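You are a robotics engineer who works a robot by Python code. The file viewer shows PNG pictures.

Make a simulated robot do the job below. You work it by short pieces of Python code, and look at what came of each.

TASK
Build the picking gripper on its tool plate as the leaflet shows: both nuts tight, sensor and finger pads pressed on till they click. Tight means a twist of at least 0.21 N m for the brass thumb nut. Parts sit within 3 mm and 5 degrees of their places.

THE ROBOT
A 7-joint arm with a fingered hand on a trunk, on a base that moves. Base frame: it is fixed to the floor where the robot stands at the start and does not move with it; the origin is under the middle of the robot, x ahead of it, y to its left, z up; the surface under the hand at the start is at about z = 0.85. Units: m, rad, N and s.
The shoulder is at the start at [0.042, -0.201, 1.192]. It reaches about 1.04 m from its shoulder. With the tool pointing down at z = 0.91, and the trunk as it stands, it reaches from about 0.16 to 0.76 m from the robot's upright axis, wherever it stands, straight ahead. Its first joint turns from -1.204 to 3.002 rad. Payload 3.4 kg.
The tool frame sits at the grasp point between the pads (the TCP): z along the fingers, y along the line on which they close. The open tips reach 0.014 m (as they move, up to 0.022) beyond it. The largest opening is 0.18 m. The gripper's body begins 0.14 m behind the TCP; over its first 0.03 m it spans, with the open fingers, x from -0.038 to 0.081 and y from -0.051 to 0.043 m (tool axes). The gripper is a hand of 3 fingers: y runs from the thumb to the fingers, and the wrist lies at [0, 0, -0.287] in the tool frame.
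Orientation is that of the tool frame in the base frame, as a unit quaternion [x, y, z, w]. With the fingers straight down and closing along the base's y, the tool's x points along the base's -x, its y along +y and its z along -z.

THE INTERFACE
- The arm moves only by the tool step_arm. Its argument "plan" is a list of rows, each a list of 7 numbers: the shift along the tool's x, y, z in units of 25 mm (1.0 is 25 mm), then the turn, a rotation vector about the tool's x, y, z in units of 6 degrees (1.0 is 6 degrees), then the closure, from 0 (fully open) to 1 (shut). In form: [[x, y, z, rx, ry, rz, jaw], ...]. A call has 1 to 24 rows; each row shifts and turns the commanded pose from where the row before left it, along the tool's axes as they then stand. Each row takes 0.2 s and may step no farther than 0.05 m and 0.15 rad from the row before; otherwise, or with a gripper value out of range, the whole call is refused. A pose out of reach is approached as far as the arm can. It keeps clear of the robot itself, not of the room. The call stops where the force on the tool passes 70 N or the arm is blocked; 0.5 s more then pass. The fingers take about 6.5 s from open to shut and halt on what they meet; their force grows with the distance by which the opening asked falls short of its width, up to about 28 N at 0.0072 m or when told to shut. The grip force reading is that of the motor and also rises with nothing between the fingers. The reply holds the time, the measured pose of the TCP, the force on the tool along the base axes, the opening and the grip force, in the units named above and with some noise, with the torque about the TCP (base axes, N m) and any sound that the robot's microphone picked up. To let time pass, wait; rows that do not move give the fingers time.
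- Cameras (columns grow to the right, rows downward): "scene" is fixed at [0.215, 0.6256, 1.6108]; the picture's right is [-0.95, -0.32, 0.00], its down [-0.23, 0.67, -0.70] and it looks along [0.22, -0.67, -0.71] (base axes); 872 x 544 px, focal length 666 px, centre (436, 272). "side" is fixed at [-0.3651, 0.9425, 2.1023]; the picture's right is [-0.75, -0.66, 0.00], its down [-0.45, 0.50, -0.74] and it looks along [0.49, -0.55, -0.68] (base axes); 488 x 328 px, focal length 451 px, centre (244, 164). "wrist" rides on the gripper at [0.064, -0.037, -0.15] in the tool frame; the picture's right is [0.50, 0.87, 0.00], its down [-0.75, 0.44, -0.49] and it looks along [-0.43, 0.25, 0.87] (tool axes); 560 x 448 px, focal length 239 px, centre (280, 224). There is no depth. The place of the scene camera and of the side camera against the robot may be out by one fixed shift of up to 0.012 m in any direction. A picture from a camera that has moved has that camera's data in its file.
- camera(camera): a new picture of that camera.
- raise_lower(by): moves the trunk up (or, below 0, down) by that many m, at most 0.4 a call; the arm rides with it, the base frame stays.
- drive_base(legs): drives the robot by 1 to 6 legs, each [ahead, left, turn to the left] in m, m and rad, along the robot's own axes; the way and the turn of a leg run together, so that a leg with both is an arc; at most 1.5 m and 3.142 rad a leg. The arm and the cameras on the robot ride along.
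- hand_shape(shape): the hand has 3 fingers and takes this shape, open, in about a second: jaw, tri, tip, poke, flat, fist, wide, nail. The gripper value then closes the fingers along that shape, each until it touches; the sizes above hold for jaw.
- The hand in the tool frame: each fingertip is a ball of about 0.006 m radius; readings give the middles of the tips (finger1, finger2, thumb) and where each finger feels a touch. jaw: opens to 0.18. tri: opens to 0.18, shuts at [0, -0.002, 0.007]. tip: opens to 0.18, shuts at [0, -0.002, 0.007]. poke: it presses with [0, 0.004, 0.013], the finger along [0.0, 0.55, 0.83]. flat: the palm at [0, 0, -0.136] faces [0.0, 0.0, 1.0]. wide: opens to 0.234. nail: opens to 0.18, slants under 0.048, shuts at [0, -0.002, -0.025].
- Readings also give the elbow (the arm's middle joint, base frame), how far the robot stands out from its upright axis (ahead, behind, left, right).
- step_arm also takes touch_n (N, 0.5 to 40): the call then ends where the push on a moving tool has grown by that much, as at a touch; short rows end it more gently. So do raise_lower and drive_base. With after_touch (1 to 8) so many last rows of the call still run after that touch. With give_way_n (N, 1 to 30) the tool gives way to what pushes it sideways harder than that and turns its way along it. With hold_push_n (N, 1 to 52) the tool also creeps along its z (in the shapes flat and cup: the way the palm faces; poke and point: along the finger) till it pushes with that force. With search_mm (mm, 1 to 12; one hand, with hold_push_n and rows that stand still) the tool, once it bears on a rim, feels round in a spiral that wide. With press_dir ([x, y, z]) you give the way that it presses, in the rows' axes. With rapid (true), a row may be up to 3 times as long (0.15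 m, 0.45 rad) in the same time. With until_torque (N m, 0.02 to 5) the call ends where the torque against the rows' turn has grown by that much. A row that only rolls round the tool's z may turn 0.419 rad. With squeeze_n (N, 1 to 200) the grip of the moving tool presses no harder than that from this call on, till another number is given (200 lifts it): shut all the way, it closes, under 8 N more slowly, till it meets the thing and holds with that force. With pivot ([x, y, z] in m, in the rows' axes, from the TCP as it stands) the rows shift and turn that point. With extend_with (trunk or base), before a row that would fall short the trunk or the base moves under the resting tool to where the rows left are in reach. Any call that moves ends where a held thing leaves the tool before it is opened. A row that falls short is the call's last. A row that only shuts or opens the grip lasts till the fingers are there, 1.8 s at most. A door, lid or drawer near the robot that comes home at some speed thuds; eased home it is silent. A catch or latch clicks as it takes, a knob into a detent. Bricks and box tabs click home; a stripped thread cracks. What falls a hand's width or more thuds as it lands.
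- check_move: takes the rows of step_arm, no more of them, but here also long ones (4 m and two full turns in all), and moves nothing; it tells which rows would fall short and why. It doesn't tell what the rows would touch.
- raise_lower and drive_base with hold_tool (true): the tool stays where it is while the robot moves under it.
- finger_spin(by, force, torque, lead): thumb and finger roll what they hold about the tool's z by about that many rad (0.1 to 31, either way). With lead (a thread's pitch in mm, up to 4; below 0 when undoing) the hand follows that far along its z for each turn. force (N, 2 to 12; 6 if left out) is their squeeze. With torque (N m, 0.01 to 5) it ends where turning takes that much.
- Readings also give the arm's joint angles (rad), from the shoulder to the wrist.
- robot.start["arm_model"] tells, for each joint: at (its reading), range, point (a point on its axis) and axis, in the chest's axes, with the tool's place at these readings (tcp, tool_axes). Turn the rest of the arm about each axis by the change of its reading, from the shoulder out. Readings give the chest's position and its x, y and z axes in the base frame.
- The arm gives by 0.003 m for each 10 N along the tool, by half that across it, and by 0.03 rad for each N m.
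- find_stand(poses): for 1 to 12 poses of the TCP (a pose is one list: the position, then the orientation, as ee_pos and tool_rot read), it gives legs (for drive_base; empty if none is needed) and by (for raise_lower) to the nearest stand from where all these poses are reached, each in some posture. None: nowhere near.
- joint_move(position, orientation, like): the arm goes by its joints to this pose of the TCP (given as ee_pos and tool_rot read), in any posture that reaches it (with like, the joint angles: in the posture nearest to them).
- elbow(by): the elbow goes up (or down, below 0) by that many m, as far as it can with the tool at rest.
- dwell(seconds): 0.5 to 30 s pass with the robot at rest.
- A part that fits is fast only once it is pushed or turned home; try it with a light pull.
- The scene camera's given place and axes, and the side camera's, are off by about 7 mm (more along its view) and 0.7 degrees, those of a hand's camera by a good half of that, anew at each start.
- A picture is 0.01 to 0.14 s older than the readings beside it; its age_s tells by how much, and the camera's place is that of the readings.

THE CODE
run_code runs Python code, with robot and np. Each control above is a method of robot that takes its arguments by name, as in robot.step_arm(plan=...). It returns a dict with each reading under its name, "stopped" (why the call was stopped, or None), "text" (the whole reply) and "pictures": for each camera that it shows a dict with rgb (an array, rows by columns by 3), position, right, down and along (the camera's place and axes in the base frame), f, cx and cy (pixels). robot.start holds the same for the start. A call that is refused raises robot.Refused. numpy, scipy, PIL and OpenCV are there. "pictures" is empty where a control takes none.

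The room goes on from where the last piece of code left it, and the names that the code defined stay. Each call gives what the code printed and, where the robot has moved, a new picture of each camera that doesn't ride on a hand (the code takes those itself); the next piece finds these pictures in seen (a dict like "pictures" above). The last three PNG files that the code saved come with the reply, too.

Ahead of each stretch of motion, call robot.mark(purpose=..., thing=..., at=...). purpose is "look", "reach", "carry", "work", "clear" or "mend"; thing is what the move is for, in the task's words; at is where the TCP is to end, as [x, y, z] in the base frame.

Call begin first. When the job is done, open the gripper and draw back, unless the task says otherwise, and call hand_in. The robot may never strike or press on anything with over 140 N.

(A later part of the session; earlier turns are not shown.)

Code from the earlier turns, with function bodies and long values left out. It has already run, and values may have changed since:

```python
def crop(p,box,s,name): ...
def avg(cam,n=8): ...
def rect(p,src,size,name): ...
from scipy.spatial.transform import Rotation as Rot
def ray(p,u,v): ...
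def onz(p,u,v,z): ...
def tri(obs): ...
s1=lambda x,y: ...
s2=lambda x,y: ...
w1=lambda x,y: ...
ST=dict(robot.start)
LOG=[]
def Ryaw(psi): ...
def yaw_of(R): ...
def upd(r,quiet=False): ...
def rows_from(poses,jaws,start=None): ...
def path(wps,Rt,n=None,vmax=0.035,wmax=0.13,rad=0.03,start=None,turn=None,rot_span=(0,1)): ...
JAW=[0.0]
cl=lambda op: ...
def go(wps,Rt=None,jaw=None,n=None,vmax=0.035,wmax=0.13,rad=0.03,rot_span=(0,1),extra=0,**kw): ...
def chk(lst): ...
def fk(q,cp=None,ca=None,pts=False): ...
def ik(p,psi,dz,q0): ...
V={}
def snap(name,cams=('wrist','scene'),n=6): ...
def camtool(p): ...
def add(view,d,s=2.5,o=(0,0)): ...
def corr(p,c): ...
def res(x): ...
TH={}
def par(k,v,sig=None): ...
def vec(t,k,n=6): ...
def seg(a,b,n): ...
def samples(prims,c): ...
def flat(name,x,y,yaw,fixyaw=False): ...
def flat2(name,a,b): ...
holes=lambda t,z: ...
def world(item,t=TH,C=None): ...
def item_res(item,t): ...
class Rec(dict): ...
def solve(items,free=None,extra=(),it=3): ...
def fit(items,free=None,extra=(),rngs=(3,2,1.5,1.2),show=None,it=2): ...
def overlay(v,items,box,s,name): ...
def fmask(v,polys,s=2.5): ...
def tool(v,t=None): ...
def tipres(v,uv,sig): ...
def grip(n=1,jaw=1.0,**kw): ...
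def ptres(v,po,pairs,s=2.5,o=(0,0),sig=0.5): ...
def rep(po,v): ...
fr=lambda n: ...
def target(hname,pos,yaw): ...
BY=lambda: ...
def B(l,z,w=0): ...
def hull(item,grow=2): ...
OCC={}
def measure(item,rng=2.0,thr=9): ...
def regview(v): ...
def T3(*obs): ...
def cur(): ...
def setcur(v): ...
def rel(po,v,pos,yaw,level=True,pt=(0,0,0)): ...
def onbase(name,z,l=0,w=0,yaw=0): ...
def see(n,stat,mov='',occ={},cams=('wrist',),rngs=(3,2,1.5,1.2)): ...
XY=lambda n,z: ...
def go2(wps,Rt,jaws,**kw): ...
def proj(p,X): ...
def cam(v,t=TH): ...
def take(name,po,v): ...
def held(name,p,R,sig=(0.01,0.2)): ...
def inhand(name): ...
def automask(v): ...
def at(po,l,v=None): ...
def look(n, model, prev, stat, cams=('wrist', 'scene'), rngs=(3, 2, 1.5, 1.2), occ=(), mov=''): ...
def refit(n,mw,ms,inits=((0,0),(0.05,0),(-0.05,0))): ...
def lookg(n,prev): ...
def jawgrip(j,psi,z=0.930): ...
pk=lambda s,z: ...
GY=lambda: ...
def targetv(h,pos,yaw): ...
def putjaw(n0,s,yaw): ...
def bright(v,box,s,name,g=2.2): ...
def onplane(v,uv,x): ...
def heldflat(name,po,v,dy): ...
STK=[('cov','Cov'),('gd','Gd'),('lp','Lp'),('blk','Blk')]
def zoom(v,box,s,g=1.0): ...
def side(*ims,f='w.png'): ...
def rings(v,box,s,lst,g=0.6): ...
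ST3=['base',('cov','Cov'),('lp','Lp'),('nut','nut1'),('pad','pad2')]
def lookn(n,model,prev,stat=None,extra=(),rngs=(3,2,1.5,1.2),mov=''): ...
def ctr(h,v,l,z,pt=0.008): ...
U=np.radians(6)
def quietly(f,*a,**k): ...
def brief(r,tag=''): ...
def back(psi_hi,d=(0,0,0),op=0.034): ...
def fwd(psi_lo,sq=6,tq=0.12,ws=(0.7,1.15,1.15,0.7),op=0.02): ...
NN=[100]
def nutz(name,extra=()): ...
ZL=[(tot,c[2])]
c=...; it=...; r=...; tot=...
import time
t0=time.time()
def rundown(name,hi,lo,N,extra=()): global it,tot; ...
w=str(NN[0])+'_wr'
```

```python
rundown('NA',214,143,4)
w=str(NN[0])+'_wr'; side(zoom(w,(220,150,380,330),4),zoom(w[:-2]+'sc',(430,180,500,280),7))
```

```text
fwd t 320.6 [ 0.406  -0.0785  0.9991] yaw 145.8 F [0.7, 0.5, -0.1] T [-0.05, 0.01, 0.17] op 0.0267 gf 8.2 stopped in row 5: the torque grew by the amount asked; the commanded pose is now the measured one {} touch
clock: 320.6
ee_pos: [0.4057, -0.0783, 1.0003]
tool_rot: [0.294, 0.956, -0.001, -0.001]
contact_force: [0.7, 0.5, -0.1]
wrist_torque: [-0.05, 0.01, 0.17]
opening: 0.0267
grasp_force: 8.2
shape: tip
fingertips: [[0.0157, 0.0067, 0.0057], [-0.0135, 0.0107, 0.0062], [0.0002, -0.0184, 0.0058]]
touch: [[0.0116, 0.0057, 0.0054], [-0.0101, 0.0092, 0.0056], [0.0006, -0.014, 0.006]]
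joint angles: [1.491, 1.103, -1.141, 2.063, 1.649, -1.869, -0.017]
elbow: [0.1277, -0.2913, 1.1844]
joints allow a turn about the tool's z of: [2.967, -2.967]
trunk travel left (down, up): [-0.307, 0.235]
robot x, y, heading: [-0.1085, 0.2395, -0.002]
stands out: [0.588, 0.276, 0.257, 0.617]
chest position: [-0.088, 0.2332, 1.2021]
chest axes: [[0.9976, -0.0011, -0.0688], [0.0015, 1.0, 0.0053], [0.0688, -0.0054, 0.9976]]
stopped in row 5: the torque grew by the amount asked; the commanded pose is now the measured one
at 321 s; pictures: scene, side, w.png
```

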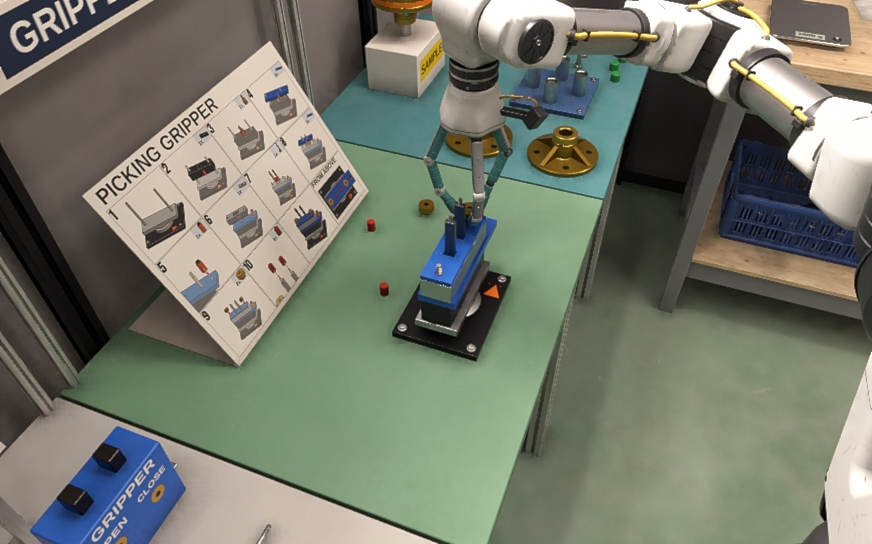

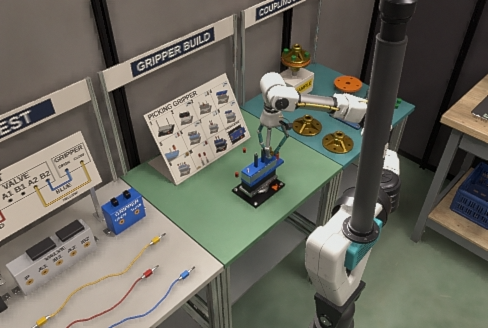

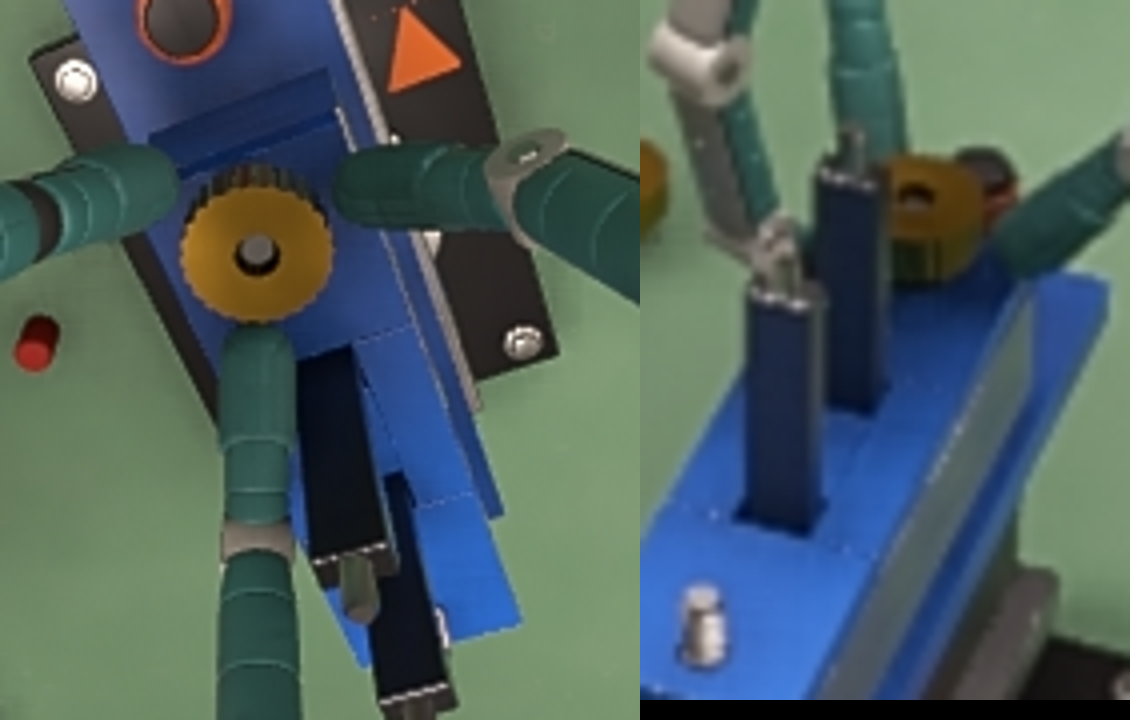

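```python
r=back(205,(0,-0.0003,0.0004)); brief(r,'back'); c,it=nutz('NA')
r=fwd(155,sq=19,tq=0.28,ws=[1]*20,op=0.018); brief(r,'tight'); print(r['text'])
snap('70')
side(zoom('70_wr',(220,150,380,330),4),zoom('70_sc',(430,180,500,280),7))
```

```text
back t 322.8 [ 0.4075 -0.0789  1.0004] yaw 204.5 F [0.1, 0.3, 0.1] T [-0.02, 0.01, 0.0] op 0.0342 gf 0.1 None {} 
   view 123 nut [ 0.4069 -0.0788  0.9829] tool-nut [ 0.0003 -0.0008  0.0179]
tight t 331.0 [ 0.411  -0.0817  1.0037] yaw 154.9 F [9.1, -6.8, 7.3] T [-0.07, -0.17, 0.02] op 0.0155 gf 1.1 None {} touch
clock: 331.0
ee_pos: [0.411, -0.0815, 1.0042]
tool_rot: [0.217, 0.976, -0.001, 0.005]
contact_force: [9.1, -6.8, 7.3]
wrist_torque: [-0.07, -0.17, 0.02]
opening: 0.0155
grasp_force: 1.1
shape: tip
fingertips: [[-0.0096, 0.0044, -0.0016], [-0.0163, 0.0063, 0.0081], [0.0001, -0.0153, 0.0086]]
touch: [[-0.009, 0.0017, 0.0052], -, [0.0012, -0.0118, 0.0079]]
joint angles: [1.491, 1.096, -1.131, 2.056, 1.639, -1.88, -0.182]
elbow: [0.1267, -0.2889, 1.184]
joints allow a turn about the tool's z of: [3.142, -2.793]
trunk travel left (down, up): [-0.307, 0.235]
robot x, y, heading: [-0.1085, 0.2396, -0.002]
stands out: [0.591, 0.276, 0.257, 0.618]
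chest position: [-0.0877, 0.2318, 1.2013]
chest axes: [[0.9976, -0.001, -0.0687], [0.0014, 1.0, 0.0066], [0.0687, -0.0067, 0.9976]]
at 331 s; pictures: scene, side, w.png
```

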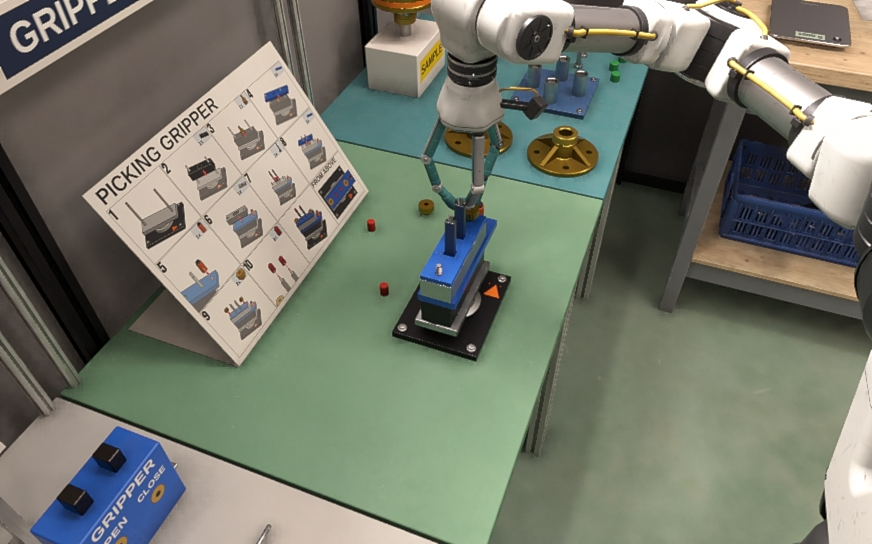

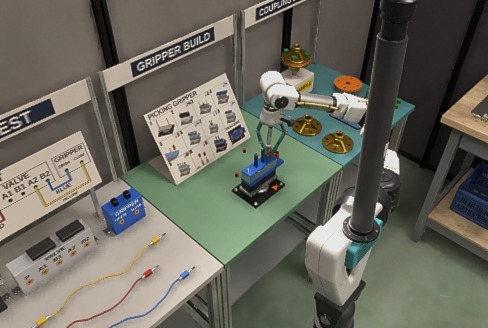

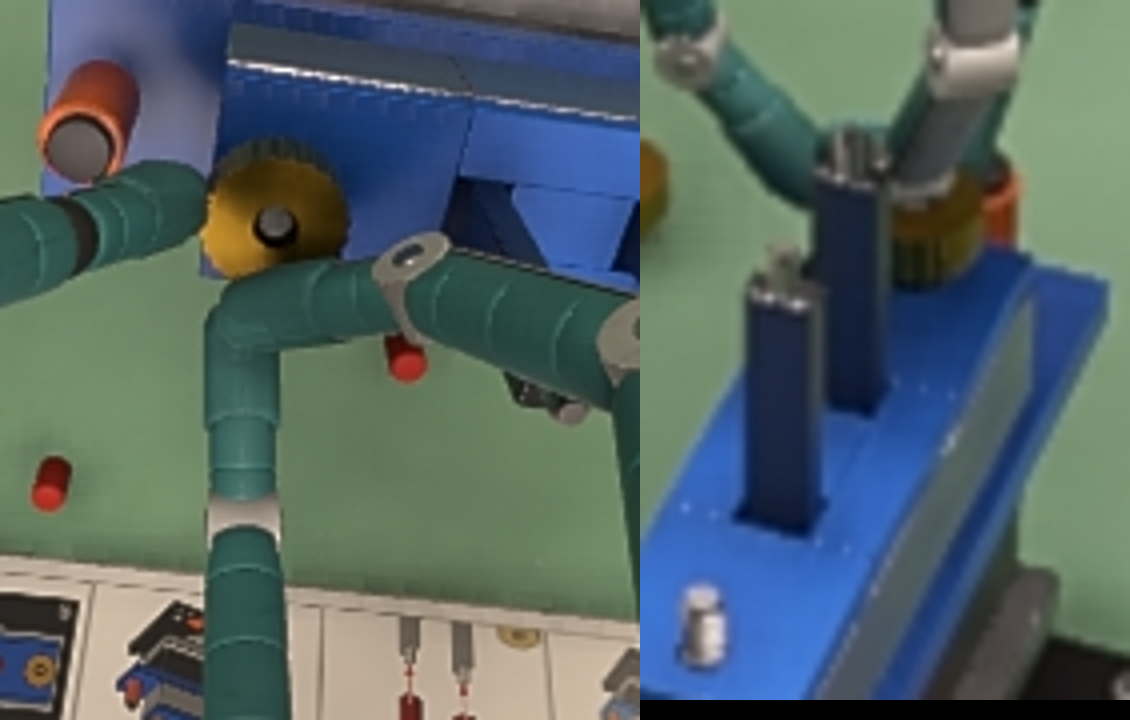

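```python
robot.mark(purpose='mend',thing='brass thumb nut',at=[0.407,-0.0788,0.9985])
r=grip(1,cl(0.036))
c,it=nutz('NA')
w=str(NN[0])+'_wr'; side(zoom(w,(220,150,380,330),4),zoom(w[:-2]+'sc',(430,180,500,280),7))
for l in LOG[-30:]:
    if 'touch' in l: print(l['clock'],l['fingertips'],l['grasp_force'],l['wrist_torque'][2])
```

```text
t 333.4 p [ 0.4152 -0.0843  1.0128] yaw 154.39 z [ 0.0209 -0.0026] F [4.5, -3.8, 11.9] T [0.14, 0.09, 0.0] op 0.0357 gf 0.1 stop None
   tips [[0.0193, 0.0105, 0.0065], [-0.021, 0.0124, 0.0075], [-0.0007, -0.0236, 0.007]] q [1.501, 1.094, -1.122, 2.039, 1.641, -1.883, -0.187] {'mean force': [4.03, -3.08, 6.54], 'touch': [[0.0207, 0.0096, 0.0132], None, None], "joints allow a turn about the tool's z of": [3.142, -2.793]}
   view 124 nut [ 0.4074 -0.0786  0.9819] tool-nut [ 0.0083 -0.0051  0.0313]
261.1 [[0.0163, 0.008, 0.0074], [-0.0149, 0.0089, 0.0059], [0.0004, -0.018, 0.0076]] 7.9 0.0
265.5 [[0.0161, 0.0088, 0.0066], [-0.0149, 0.0096, 0.007], [-0.0003, -0.0178, 0.007]] 6.1 0.05
270.2 [[0.0154, 0.0082, 0.0067], [-0.0151, 0.0086, 0.0075], [0.0002, -0.0173, 0.0075]] 8.0 0.03
274.8 [[0.0156, 0.0087, 0.0055], [-0.0154, 0.0075, 0.0069], [-0.0002, -0.0176, 0.0057]] 7.9 0.03
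279.3 [[0.0158, 0.0091, 0.0065], [-0.0157, 0.0093, 0.0071], [0.0002, -0.0181, 0.0068]] 6.3 0.05
283.9 [[0.0152, 0.0087, 0.007], [-0.0141, 0.0092, 0.0073], [-0.0004, -0.0173, 0.0068]] 7.8 0.02
288.4 [[0.014, 0.009, 0.0069], [-0.0146, 0.0078, 0.0065], [0.0009, -0.0168, 0.0067]] 7.8 0.04
293.0 [[0.0162, 0.0095, 0.0074], [-0.0156, 0.0096, 0.0062], [0.0002, -0.0182, 0.0072]] 8.0 0.03
297.7 [[0.016, 0.0086, 0.0071], [-0.0154, 0.009, 0.0068], [-0.0001, -0.0179, 0.0069]] 8.0 0.04
302.1 [[0.015, 0.008, 0.0072], [-0.0154, 0.0093, 0.0058], [-0.0002, -0.0179, 0.0068]] 5.7 0.0
306.9 [[0.0141, 0.0082, 0.0063], [-0.0146, 0.0093, 0.0068], [-0.0005, -0.0181, 0.0077]] 7.7 0.02
311.4 [[0.0159, 0.0089, 0.0076], [-0.0154, 0.0087, 0.007], [0.0001, -0.0179, 0.0066]] 8.2 0.04
315.9 [[0.016, 0.0094, 0.0063], [-0.0144, 0.0088, 0.0069], [-0.0005, -0.0178, 0.0056]] 6.9 0.04
320.6 [[0.0157, 0.0067, 0.0057], [-0.0135, 0.0107, 0.0062], [0.0002, -0.0184, 0.0058]] 8.2 0.17
331.0 [[-0.0096, 0.0044, -0.0016], [-0.0163, 0.0063, 0.0081], [0.0001, -0.0153, 0.0086]] 1.1 0.02
333.4 [[0.0193, 0.0105, 0.0065], [-0.021, 0.0124, 0.0075], [-0.0007, -0.0236, 0.007]] 0.1 0.0
at 333 s; pictures: scene, side, w.png
```

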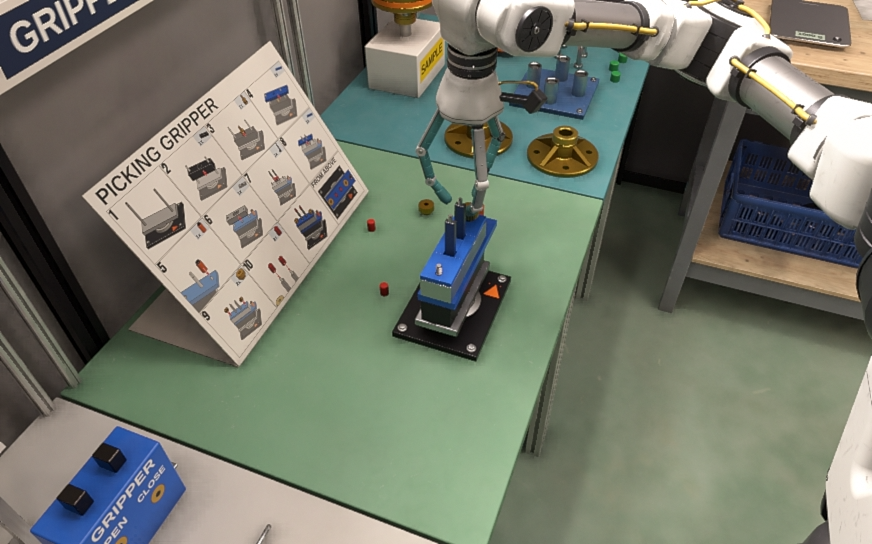

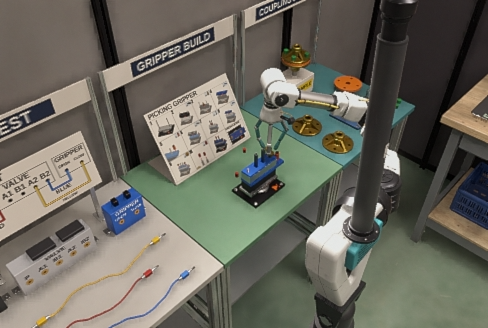

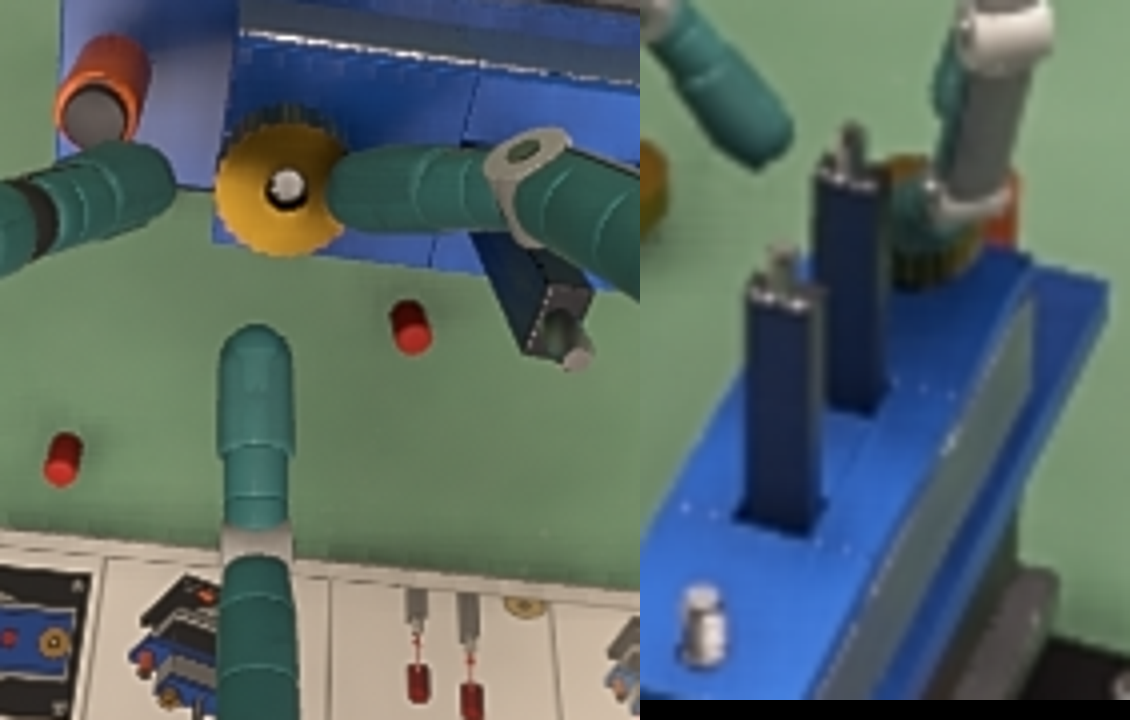

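```python
j=JAW[0]
r=upd(robot.step_arm(plan=[[0,0,-0.34,0,0,0,j],[0,0,-0.34,0,0,0,j],[0,0,0,0,0,-2.5,j],[0,0,0,0,0,-3,j],[0,0,0,0,0,-2,j]]))
par('NA.z',0.9828-TH['zt'],0.003)
c,it=nutz('NA')
w=str(NN[0])+'_wr'; side(zoom(w,(220,150,380,330),4),zoom(w[:-2]+'sc',(430,180,500,280),7))
```

```text
t 335.1 p [ 0.4071 -0.0787  1.0167] yaw 200.17 z [-0.0025 -0.004 ] F [0.3, 0.1, -0.8] T [-0.01, 0.01, -0.01] op 0.0356 gf 0.0 stop None
   tips [[0.0219, 0.0134, 0.0076], [-0.021, 0.0124, 0.0075], [-0.0007, -0.0236, 0.007]] q [1.538, 1.094, -1.154, 2.047, 1.681, -1.89, -0.965] {"joints allow a turn about the tool's z of": [4.014, -1.92]}
   view 125 nut [ 0.4068 -0.0785  0.983 ] tool-nut [0.0004 0.0003 0.0341]
at 335 s; pictures: scene, side, w.png
```

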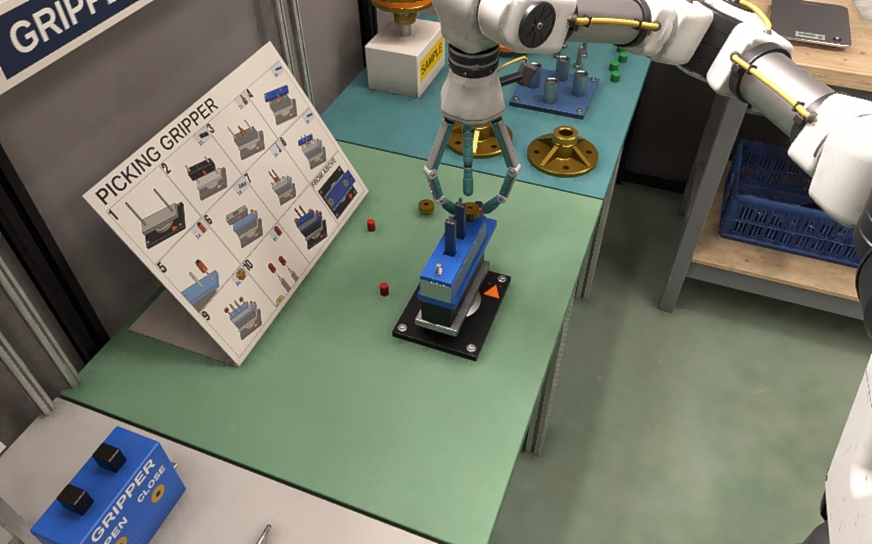

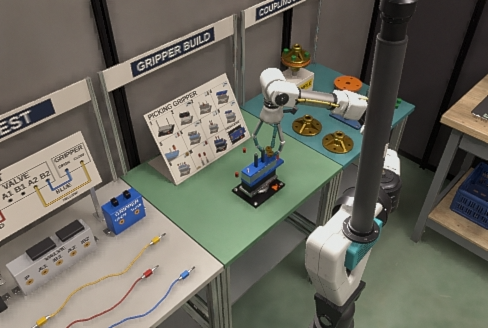

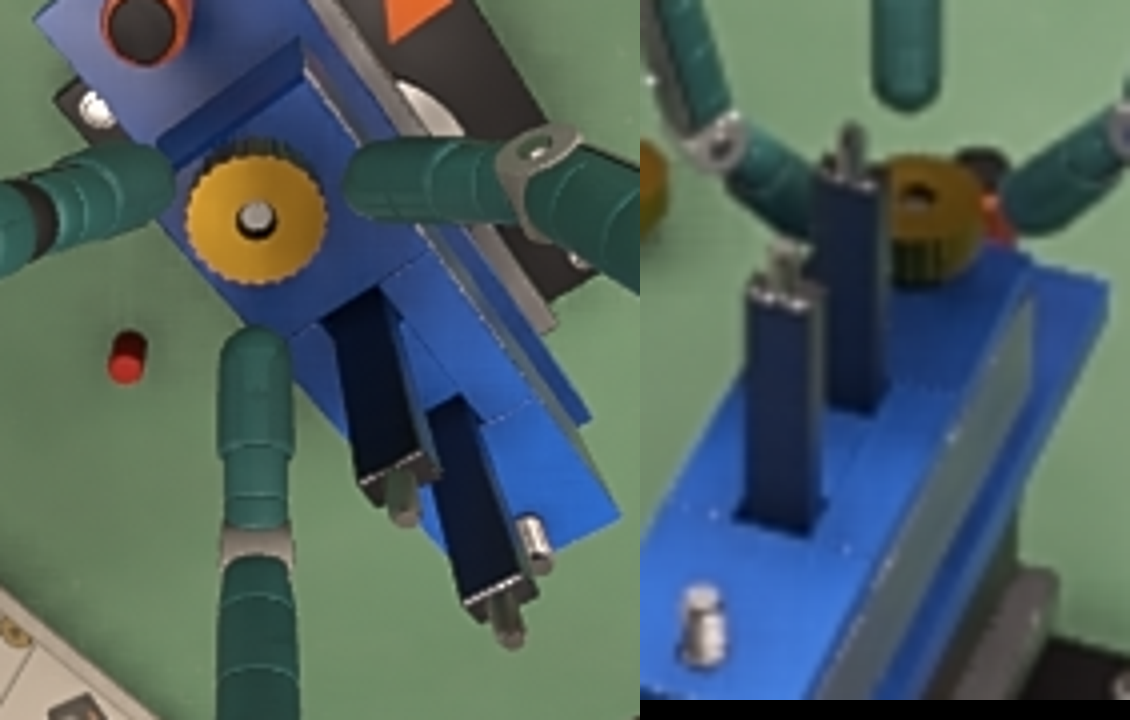

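```python
print(list(robot.camera(camera='side').keys()))
robot.mark(purpose='work',thing='brass thumb nut',at=[0.4068,-0.0786,0.999])
p0,R0=cur()
r=go([[0.4068,-0.0786,0.9992]],None,vmax=0.007)
c,it=nutz('NA')
r=grip(1,cl(0.02),squeeze_n=14)
snap('71')
side(zoom('71_wr',(220,150,380,330),4),zoom('71_sc',(430,180,500,280),7))
```

```text
['stopped', 'text', 'taken', 'pictures']
t 336.3 p [ 0.4065 -0.0808  0.998 ] yaw 200.19 z [-0.0024 -0.0041] F [-0.3, 0.1, 0.2] T [0.01, 0.01, 0.01] op 0.0356 gf 0.0 stop None
   tips [[0.0219, 0.0134, 0.0076], [-0.021, 0.0124, 0.0075], [-0.0007, -0.0236, 0.007]] q [1.504, 1.108, -1.164, 2.061, 1.651, -1.859, -0.972] {"joints allow a turn about the tool's z of": [4.014, -1.92]}
   view 126 nut [ 0.4067 -0.0788  0.983 ] tool-nut [-0.0003 -0.0014  0.016 ]
t 337.3 p [ 0.4065 -0.0803  0.9978] yaw 200.07 z [-0.0023 -0.0035] F [0.3, -0.1, 1.1] T [0.03, 0.0, 0.02] op 0.0262 gf 10.1 stop None
   tips [[0.0154, 0.009, 0.0059], [-0.0162, 0.0086, 0.0072], [-0.0004, -0.0152, 0.0059]] q [1.503, 1.108, -1.164, 2.061, 1.651, -1.857, -0.972] {'mean force': [0.04, 0.05, -0.15], 'touch': [[0.0115, 0.0064, 0.0059], [-0.0129, 0.0073, 0.007], [0.0004, -0.0121, 0.0062]], "joints allow a turn about the tool's z of": [4.014, -1.92]}
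at 337 s; pictures: scene, side, w.png
```

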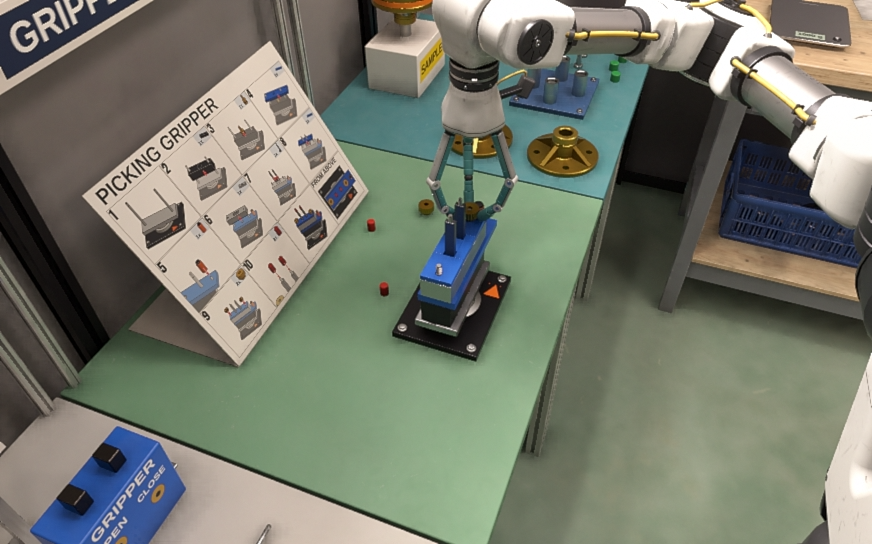

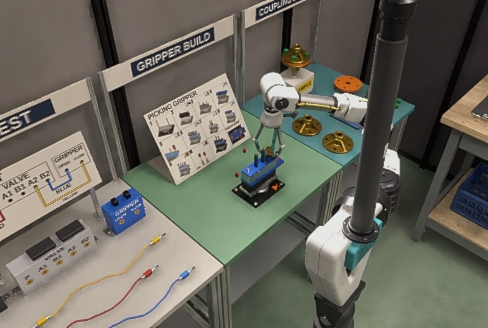

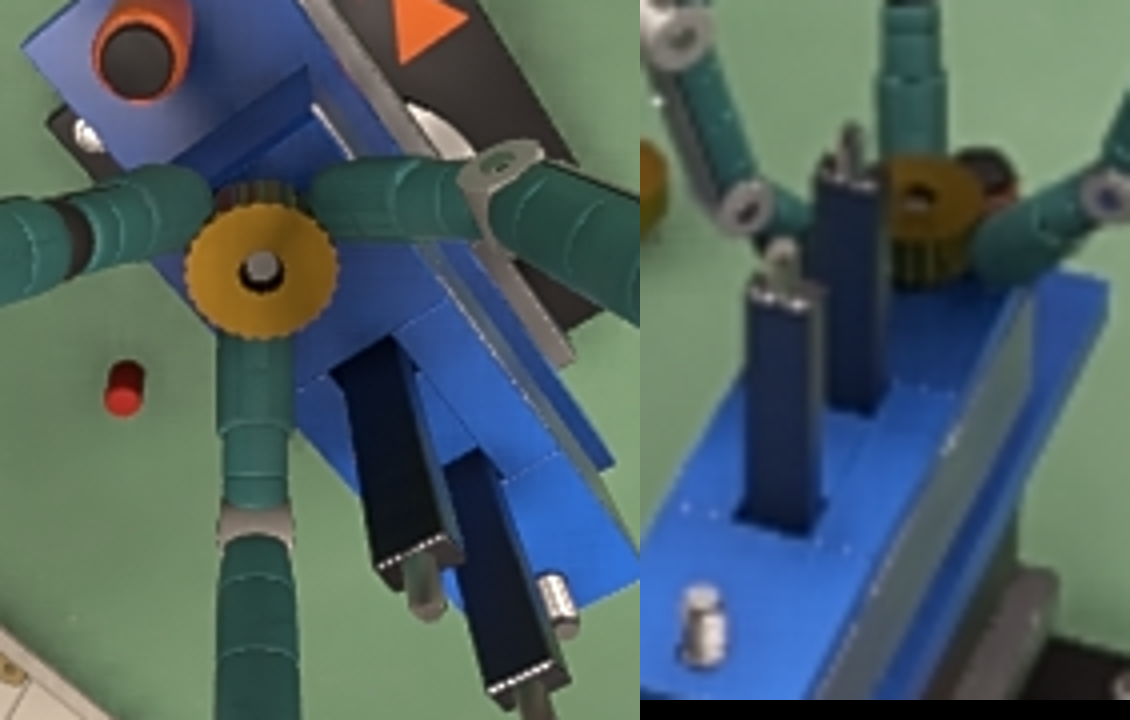

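```python
from scipy.ndimage import map_coordinates
def knurl(v,name,N=None):
    c=at(name,[0,0,TH['nut_h']]); a=np.linspace(0,2*np.pi,720,endpoint=False); im=V[v]['rgb'].astype(float); g=im[...,0]-im[...,2]
    s=0
    for r_ in (0.0134,0.0138,0.0142):
        u=proj(cam(v),c+np.c_[np.cos(a),np.sin(a),0*a]*r_); s=s+map_coordinates(g,[u[:,1]-0.5,u[:,0]-0.5],order=1)
    F=np.fft.rfft(s)/len(s)
    if N is None: N=15+np.argmax(np.abs(F[15:45])); print('N',N,np.round(np.abs(F[18:36]),1))
    return round(float((-np.degrees(np.angle(F[N]))/N)%(360/N)),1),round(float(abs(F[N])),1)
print(knurl('126_wr','NA'))
for v in ['122_wr','123_wr','125_wr','126_wr']: print(v,knurl(v,'NA',24))
def tstep(a,name,extra=(),**kw):
    j=JAW[0]; r=upd(robot.step_arm(plan=[[0,0,0,0,0,float(a/2/U),j]]*2,**kw),True); brief(r,'step'); print('   ',r['fingertips'])
    quietly(nutz,name,extra); print('    knurl',knurl(str(NN[0])+'_wr',name,24)); return r
for k in range(4):
    r=tstep(0.08,'NA')
    tz=np.array(r['fingertips'])[:,2]
    if r['wrist_torque'][2]>=0.29 or tz.min()<0.004 or np.linalg.norm(r['contact_force'])>5: break
w=str(NN[0])+'_wr'; side(zoom(w,(220,150,380,330),4),zoom(w[:-2]+'sc',(430,180,500,280),7))
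```

```text
N 24 [0.7 0.5 0.8 1.6 1.7 1.4 6.  0.7 0.2 0.5 0.4 0.3 0.5 0.1 0.3 0.1 0.1 0.2]
(9.1, 6.0)
122_wr (9.8, 5.4)
123_wr (6.1, 5.9)
125_wr (9.4, 5.5)
126_wr (9.1, 6.0)
step t 338.3 [ 0.4058 -0.0794  0.9979] yaw 195.6 F [1.9, 0.0, -0.4] T [-0.01, -0.04, 0.1] op 0.0262 gf 14.1 None {} touch
    [[0.0157, 0.0076, 0.0063], [-0.0148, 0.0102, 0.0067], [-0.0004, -0.0152, 0.0059]]
    knurl (9.6, 5.1)
step t 339.4 [ 0.4066 -0.0795  0.9982] yaw 191.1 F [2.9, -0.8, -0.2] T [-0.01, -0.03, 0.16] op 0.0259 gf 14.1 None {} touch
    [[0.017, 0.0074, 0.0063], [-0.0148, 0.0102, 0.0067], [-0.0004, -0.0152, 0.0059]]
    knurl (8.9, 6.0)
step t 340.3 [ 0.406  -0.0791  0.9981] yaw 187.0 F [1.2, -1.3, 0.2] T [0.0, 0.02, 0.25] op 0.0261 gf 13.6 None {} touch
    [[0.017, 0.0074, 0.0063], [-0.0148, 0.0102, 0.0067], [0.0004, -0.0167, 0.0059]]
    knurl (8.6, 5.3)
step t 341.2 [ 0.4056 -0.0804  0.9988] yaw 181.9 F [0.8, -3.5, -0.5] T [0.02, 0.0, 0.23] op 0.0251 gf 14.4 None {} touch
    [[0.017, 0.0074, 0.0063], [-0.0178, 0.006, 0.0076], [-0.0006, -0.0147, 0.006]]
    knurl (8.4, 6.1)
at 341 s; pictures: scene, side, w.png
```

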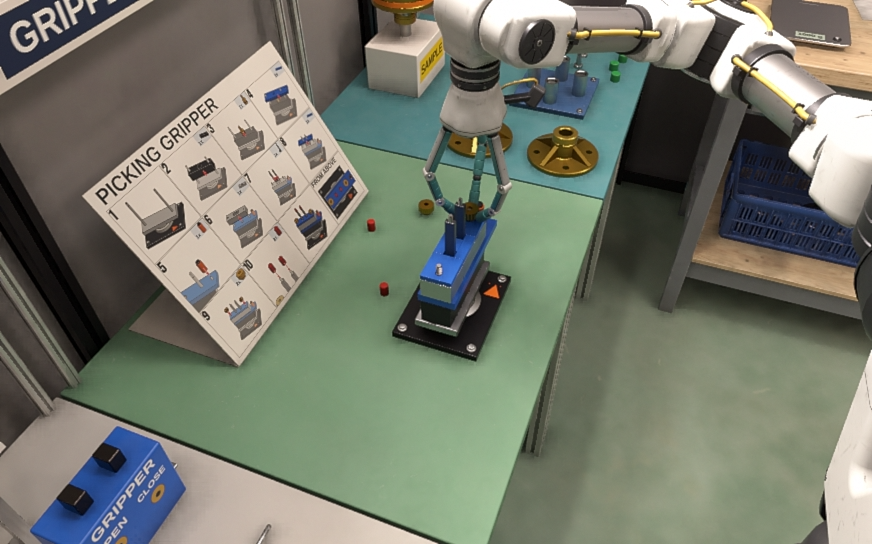

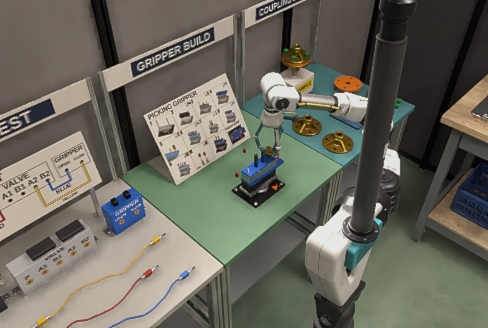

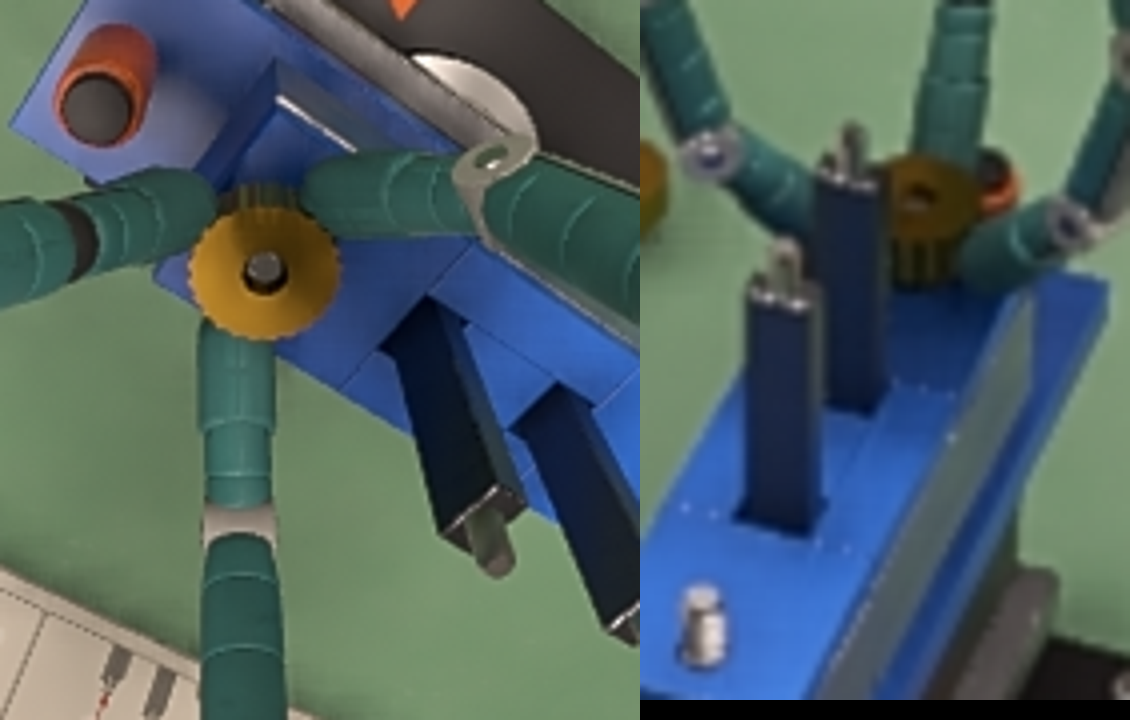

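```python
r=back(198,(0.0003,0.0010,0)); brief(r,'back'); c,it=nutz('NA'); print(knurl(str(NN[0])+'_wr','NA',24),r['fingertips'])
j=cl(0.019); JAW[0]=j
r=upd(robot.step_arm(plan=[[0,0,0,0,0,0,j]]*2+[[0,0,0,0,0,float(0.08/U),j]]*2,squeeze_n=20),True); brief(r); print(r['fingertips'])
quietly(nutz,'NA'); print(knurl(str(NN[0])+'_wr','NA',24))
def ok(r):
    t=np.array(r['fingertips']); an=np.degrees(np.arctan2(t[:2,1],t[:2,0]))-[30,150]
    return r['wrist_torque'][2]<0.31 and t[:,2].min()>0.004 and t[:,2].max()<0.0095 and np.linalg.norm(r['contact_force'])<6.5 and an.max()<5
for k in range(5):
    if not ok(r): break
    r=tstep(0.07,'NA')
w=str(NN[0])+'_wr'; side(zoom(w,(220,150,380,330),4),zoom(w[:-2]+'sc',(430,180,500,280),7))
```

```text
back t 343.2 [ 0.4075 -0.0795  1.0002] yaw 197.8 F [0.3, -0.8, 0.6] T [0.03, 0.01, -0.02] op 0.034 gf 0.0 None {} 
   view 131 nut [ 0.4069 -0.0786  0.983 ] tool-nut [ 0.0004 -0.0002  0.0166]
(9.3, 5.2) [[0.0199, 0.0123, 0.0072], [-0.0198, 0.0103, 0.0067], [-0.0002, -0.0231, 0.0073]]
 t 345.2 [ 0.4073 -0.0791  0.999 ] yaw 188.8 F [3.3, -0.6, -0.3] T [0.04, -0.02, 0.17] op 0.0245 gf 20.1 None {} touch
[[0.017, 0.0074, 0.0059], [-0.0121, 0.011, 0.0063], [-0.0002, -0.016, 0.0066]]
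(8.9, 5.9)
step t 346.3 [ 0.4069 -0.0792  0.9987] yaw 185.0 F [4.7, -1.3, 0.3] T [0.02, -0.01, 0.31] op 0.0245 gf 20.0 None {} touch
    [[0.017, 0.0074, 0.0059], [-0.0129, 0.0098, 0.0073], [-0.0002, -0.016, 0.0066]]
    knurl (6.3, 4.7)
at 346 s; pictures: scene, side, w.png
```

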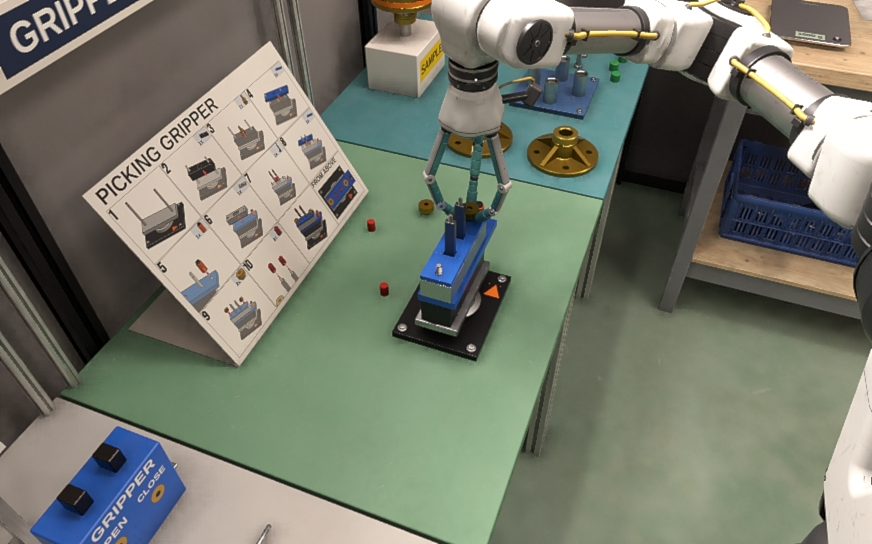

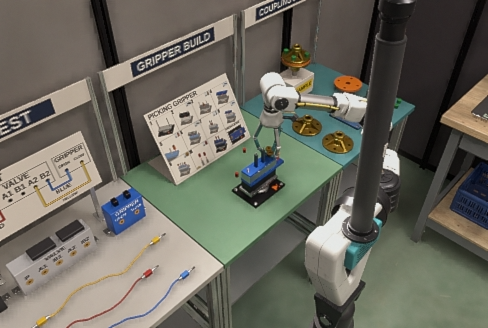

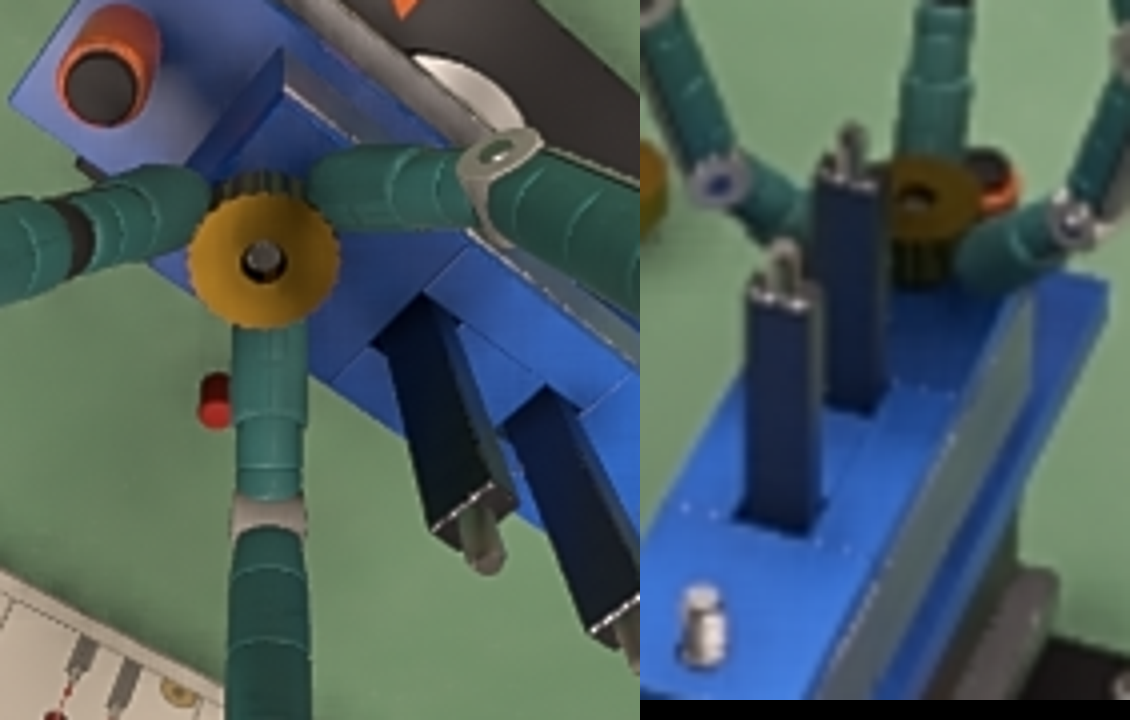

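```python
p0,R0=cur()
robot.mark(purpose='clear',thing='brass thumb nut',at=[float(p0[0]),float(p0[1]),1.025])
r=grip(1,cl(0.042)); quietly(nutz,'NA'); print(knurl(str(NN[0])+'_wr','NA',24), at('NA',[0,0,0]))
p0,R0=cur(); n1=XY('nut1',0.893)
robot.mark(purpose='reach',thing='second brass thumb nut',at=[float(n1[0]),float(n1[1]),0.869])
r=go([[p0[0],p0[1],1.04],[0.50,-0.195,1.0],n1],150,vmax=0.03,rad=0.04,rot_span=(0.25,0.9))
it=see('72',[('nut','nut1'),('pad','pad2'),'base',('lp','Lp')],mov='nut1',occ={'base':STK,('lp','Lp'):STK[:2]},cams=('wrist','scene'))
overlay('72_wr',it,(0,0,560,448),2,'w.png')
```

```text
t 348.6 p [ 0.4069 -0.0794  0.999 ] yaw 185.41 z [-0.0026 -0.0003] F [0.3, -0.8, 0.1] T [0.02, 0.02, 0.01] op 0.0419 gf 0.1 stop None
   tips [[0.0232, 0.0125, 0.0072], [-0.0231, 0.0141, 0.0073], [-0.0002, -0.0269, 0.008]] q [1.515, 1.107, -1.173, 2.059, 1.655, -1.855, -0.714] {'mean force': [0.4, -0.27, -0.4], "joints allow a turn about the tool's z of": [3.665, -2.269]}
(5.2, 5.7) [ 0.4071 -0.0787  0.9827]
t 351.8 p [ 0.5217 -0.2201  0.8934] yaw 149.25 z [ 0.005  -0.0052] F [-0.5, 0.0, 0.5] T [-0.02, 0.01, 0.0] op 0.0417 gf 0.0 stop None
   tips [[0.0232, 0.0125, 0.0072], [-0.0231, 0.0141, 0.0073], [-0.0002, -0.0269, 0.008]] q [1.433, 1.018, -1.312, 1.473, 1.443, -1.641, -0.599] {"joints allow a turn about the tool's z of": [3.665, -2.269]}
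med px 0.184 n 121 72_wr.0=-0.0001(0.3) 72_wr.1=0.0000(0.3) 72_wr.2=-0.0009(0.2) 72_wr.3=-0.0001(1.1) 72_wr.4=-0.0000(1.0) 72_wr.5=-0.0008(0.8) nut1.a=-0.0000(0.1) nut1.x=0.5230(0.2) nut1.y=-0.2196(0.1)
tool [ 0.5213 -0.2202  0.8939] 149.27213405453747
at 352 s; pictures: scene, side, w.png
```

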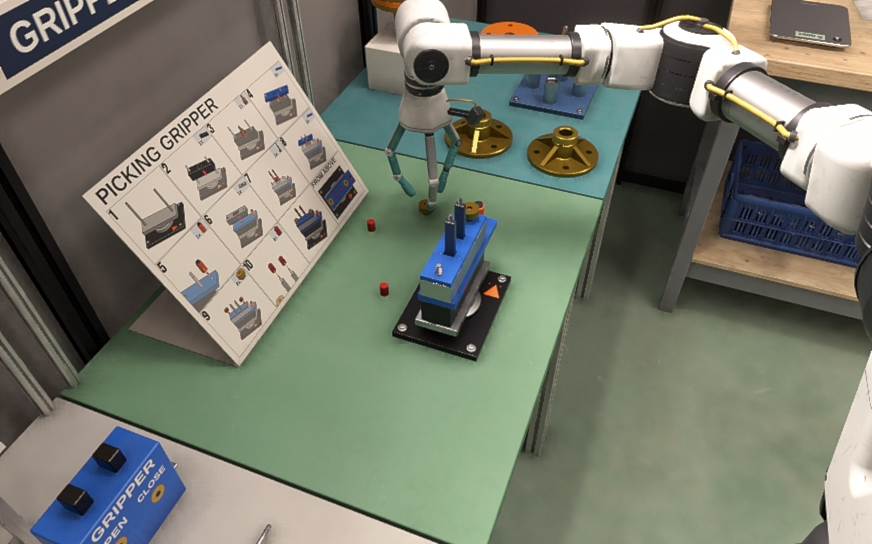

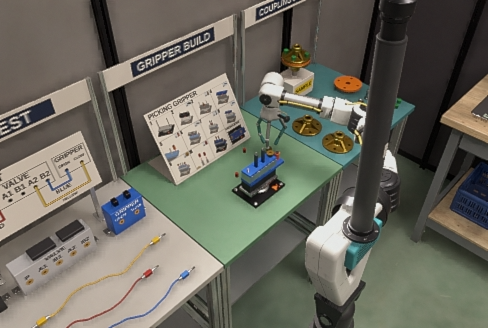

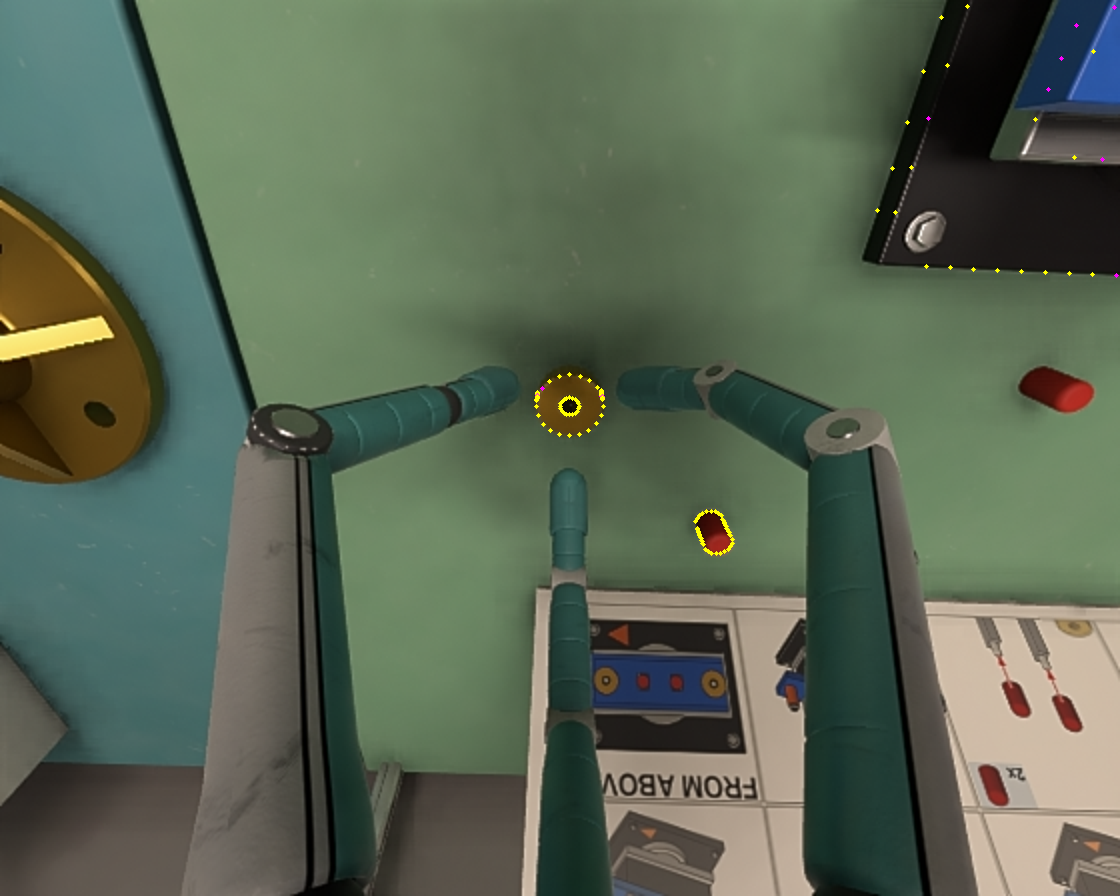

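```python
p0,R0=cur()
r=go([p0+[0.0011,0.0004,-0.0238]],None,vmax=0.008)
r=grip(1,cl(0.02),squeeze_n=12)
snap('73'); take('h73','nut1','73_wr'); w='73_wr'; held('h73',*inhand('h73'),sig=(0.003,0.03))
it=[(w,'nut','h73'),(w,'pad','pad2'),(w,'pad','pad1'),(w,'base','base')]; OCC[(w,'base','base')]=[(w,*o) for o in STK]
fit(it,fr('h73 73_wr'),show=lambda k:True); rep('h73',w)
assert 0.022<r['opening']<0.029 and all(t is not None for t in r['touch'])
p0=cur()[0]; hp=inhand('h73')[0]; psi=142
A=B(-TH['hs'],1.002); p=A-Ryaw(psi).apply(hp); print(A,p)
robot.mark(purpose='carry',thing='second brass thumb nut',at=[float(p[0]),float(p[1]),1.005])
r=go([p0+[0,0.004,0.085],[0.50,0.0,1.03],[0.46,0.07,1.035],p+[0.003,0.008,0.008],p],psi,vmax=0.028,rad=0.05,rot_span=(0.1,0.9))
ST3=['base',('cov','Cov'),('lp','Lp'),('pad','pad1'),('pad','pad2'),('nut','NA')]
STK=[('nut','NA')]+STK
it=lookn('74','nut','h73'); print(at('h74',[0,0,0.008],'74_wr')-B(-TH['hs'],0.008))
overlay('74_wr',it,(60,80,420,360),3,'w.png'); overlay('74_sc',it,(400,180,500,300),8,'s.png')
```

```text
t 353.3 p [ 0.5212 -0.2202  0.8702] yaw 149.28 z [ 0.0056 -0.0037] F [0.3, -0.7, 0.4] T [0.01, -0.04, 0.03] op 0.0417 gf 0.1 stop None
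   tips [[0.0232, 0.0125, 0.0072], [-0.0231, 0.0141, 0.0073], [-0.0002, -0.0269, 0.008]] q [1.396, 1.014, -1.318, 1.466, 1.428, -1.6, -0.602] {"joints allow a turn about the tool's z of": [3.665, -2.269]}
t 354.8 p [ 0.5209 -0.2203  0.8701] yaw 149.28 z [ 0.0056 -0.0036] F [-0.1, 0.1, 0.2] T [-0.01, -0.04, -0.02] op 0.0253 gf 11.7 stop None
   tips [[0.0157, 0.009, 0.007], [-0.0151, 0.0087, 0.007], [0.0002, -0.0163, 0.0059]] q [1.396, 1.014, -1.318, 1.466, 1.428, -1.6, -0.602] {'mean force': [-0.08, -0.01, -0.04], 'touch': [[0.0118, 0.007, 0.0074], [-0.0125, 0.007, 0.0073], [0.0002, -0.0132, 0.0057]], "joints allow a turn about the tool's z of": [3.665, -2.269]}
med px 0.170 n 117 73_wr.0=-0.0002(0.2) 73_wr.1=0.0012(0.3) 73_wr.2=-0.0002(0.2) 73_wr.3=-0.0014(1.1) 73_wr.4=0.0023(1.0) 73_wr.5=0.0015(0.8) h73.0=-0.0003(0.7) h73.1=0.0009(0.5) h73.2=0.0202(1.0) h73.3=-0.0112(21.4) h73.4=0.0108(19.7) h73.5=0.0001(30.0)
h73 at [ 0.5226 -0.2195  0.8507] yaw 359.99 up [0.0095 0.0085]
[0.4127 0.041  1.002 ] [0.4119 0.0404 1.0222]
t 359.0 p [0.4124 0.0405 1.0225] yaw 142.07 z [0.002  0.0006] F [1.0, -0.7, -0.7] T [0.02, -0.02, 0.03] op 0.0247 gf 12.7 stop None
   tips [[0.0157, 0.009, 0.007], [-0.0151, 0.0087, 0.007], [0.0002, -0.0163, 0.0059]] q [1.738, 0.892, -1.375, 2.07, 1.754, -1.78, 0.293] {'touch': [[0.0117, 0.0073, 0.0061], [-0.0116, 0.0065, 0.0069], [-0.0001, -0.0133, 0.0057]], "joints allow a turn about the tool's z of": [2.793, -3.316]}
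med px 0.151 n 226 74_wr.0=0.0001(0.3) 74_wr.1=-0.0005(0.2) 74_wr.2=0.0004(0.2) 74_wr.3=-0.0021(0.6) 74_wr.4=0.0015(0.8) 74_wr.5=-0.0002(0.7) h74.0=-0.0009(0.4) h74.1=0.0012(0.3) h74.2=0.0203(0.4) h74.3=0.0195(23.9) h74.4=-0.0291(15.7) h74.5=0.0001(50.0)
h74 at [0.4144 0.0409 1.0016] yaw 352.83 up [-0.0175 -0.0112]
tool [0.4129 0.0405 1.0219] 142.1189582379703 [0.0037 0.0009]
[ 0.0015 -0.0001  1.0016]
at 359 s; pictures: scene, side, w.png, s.png
```

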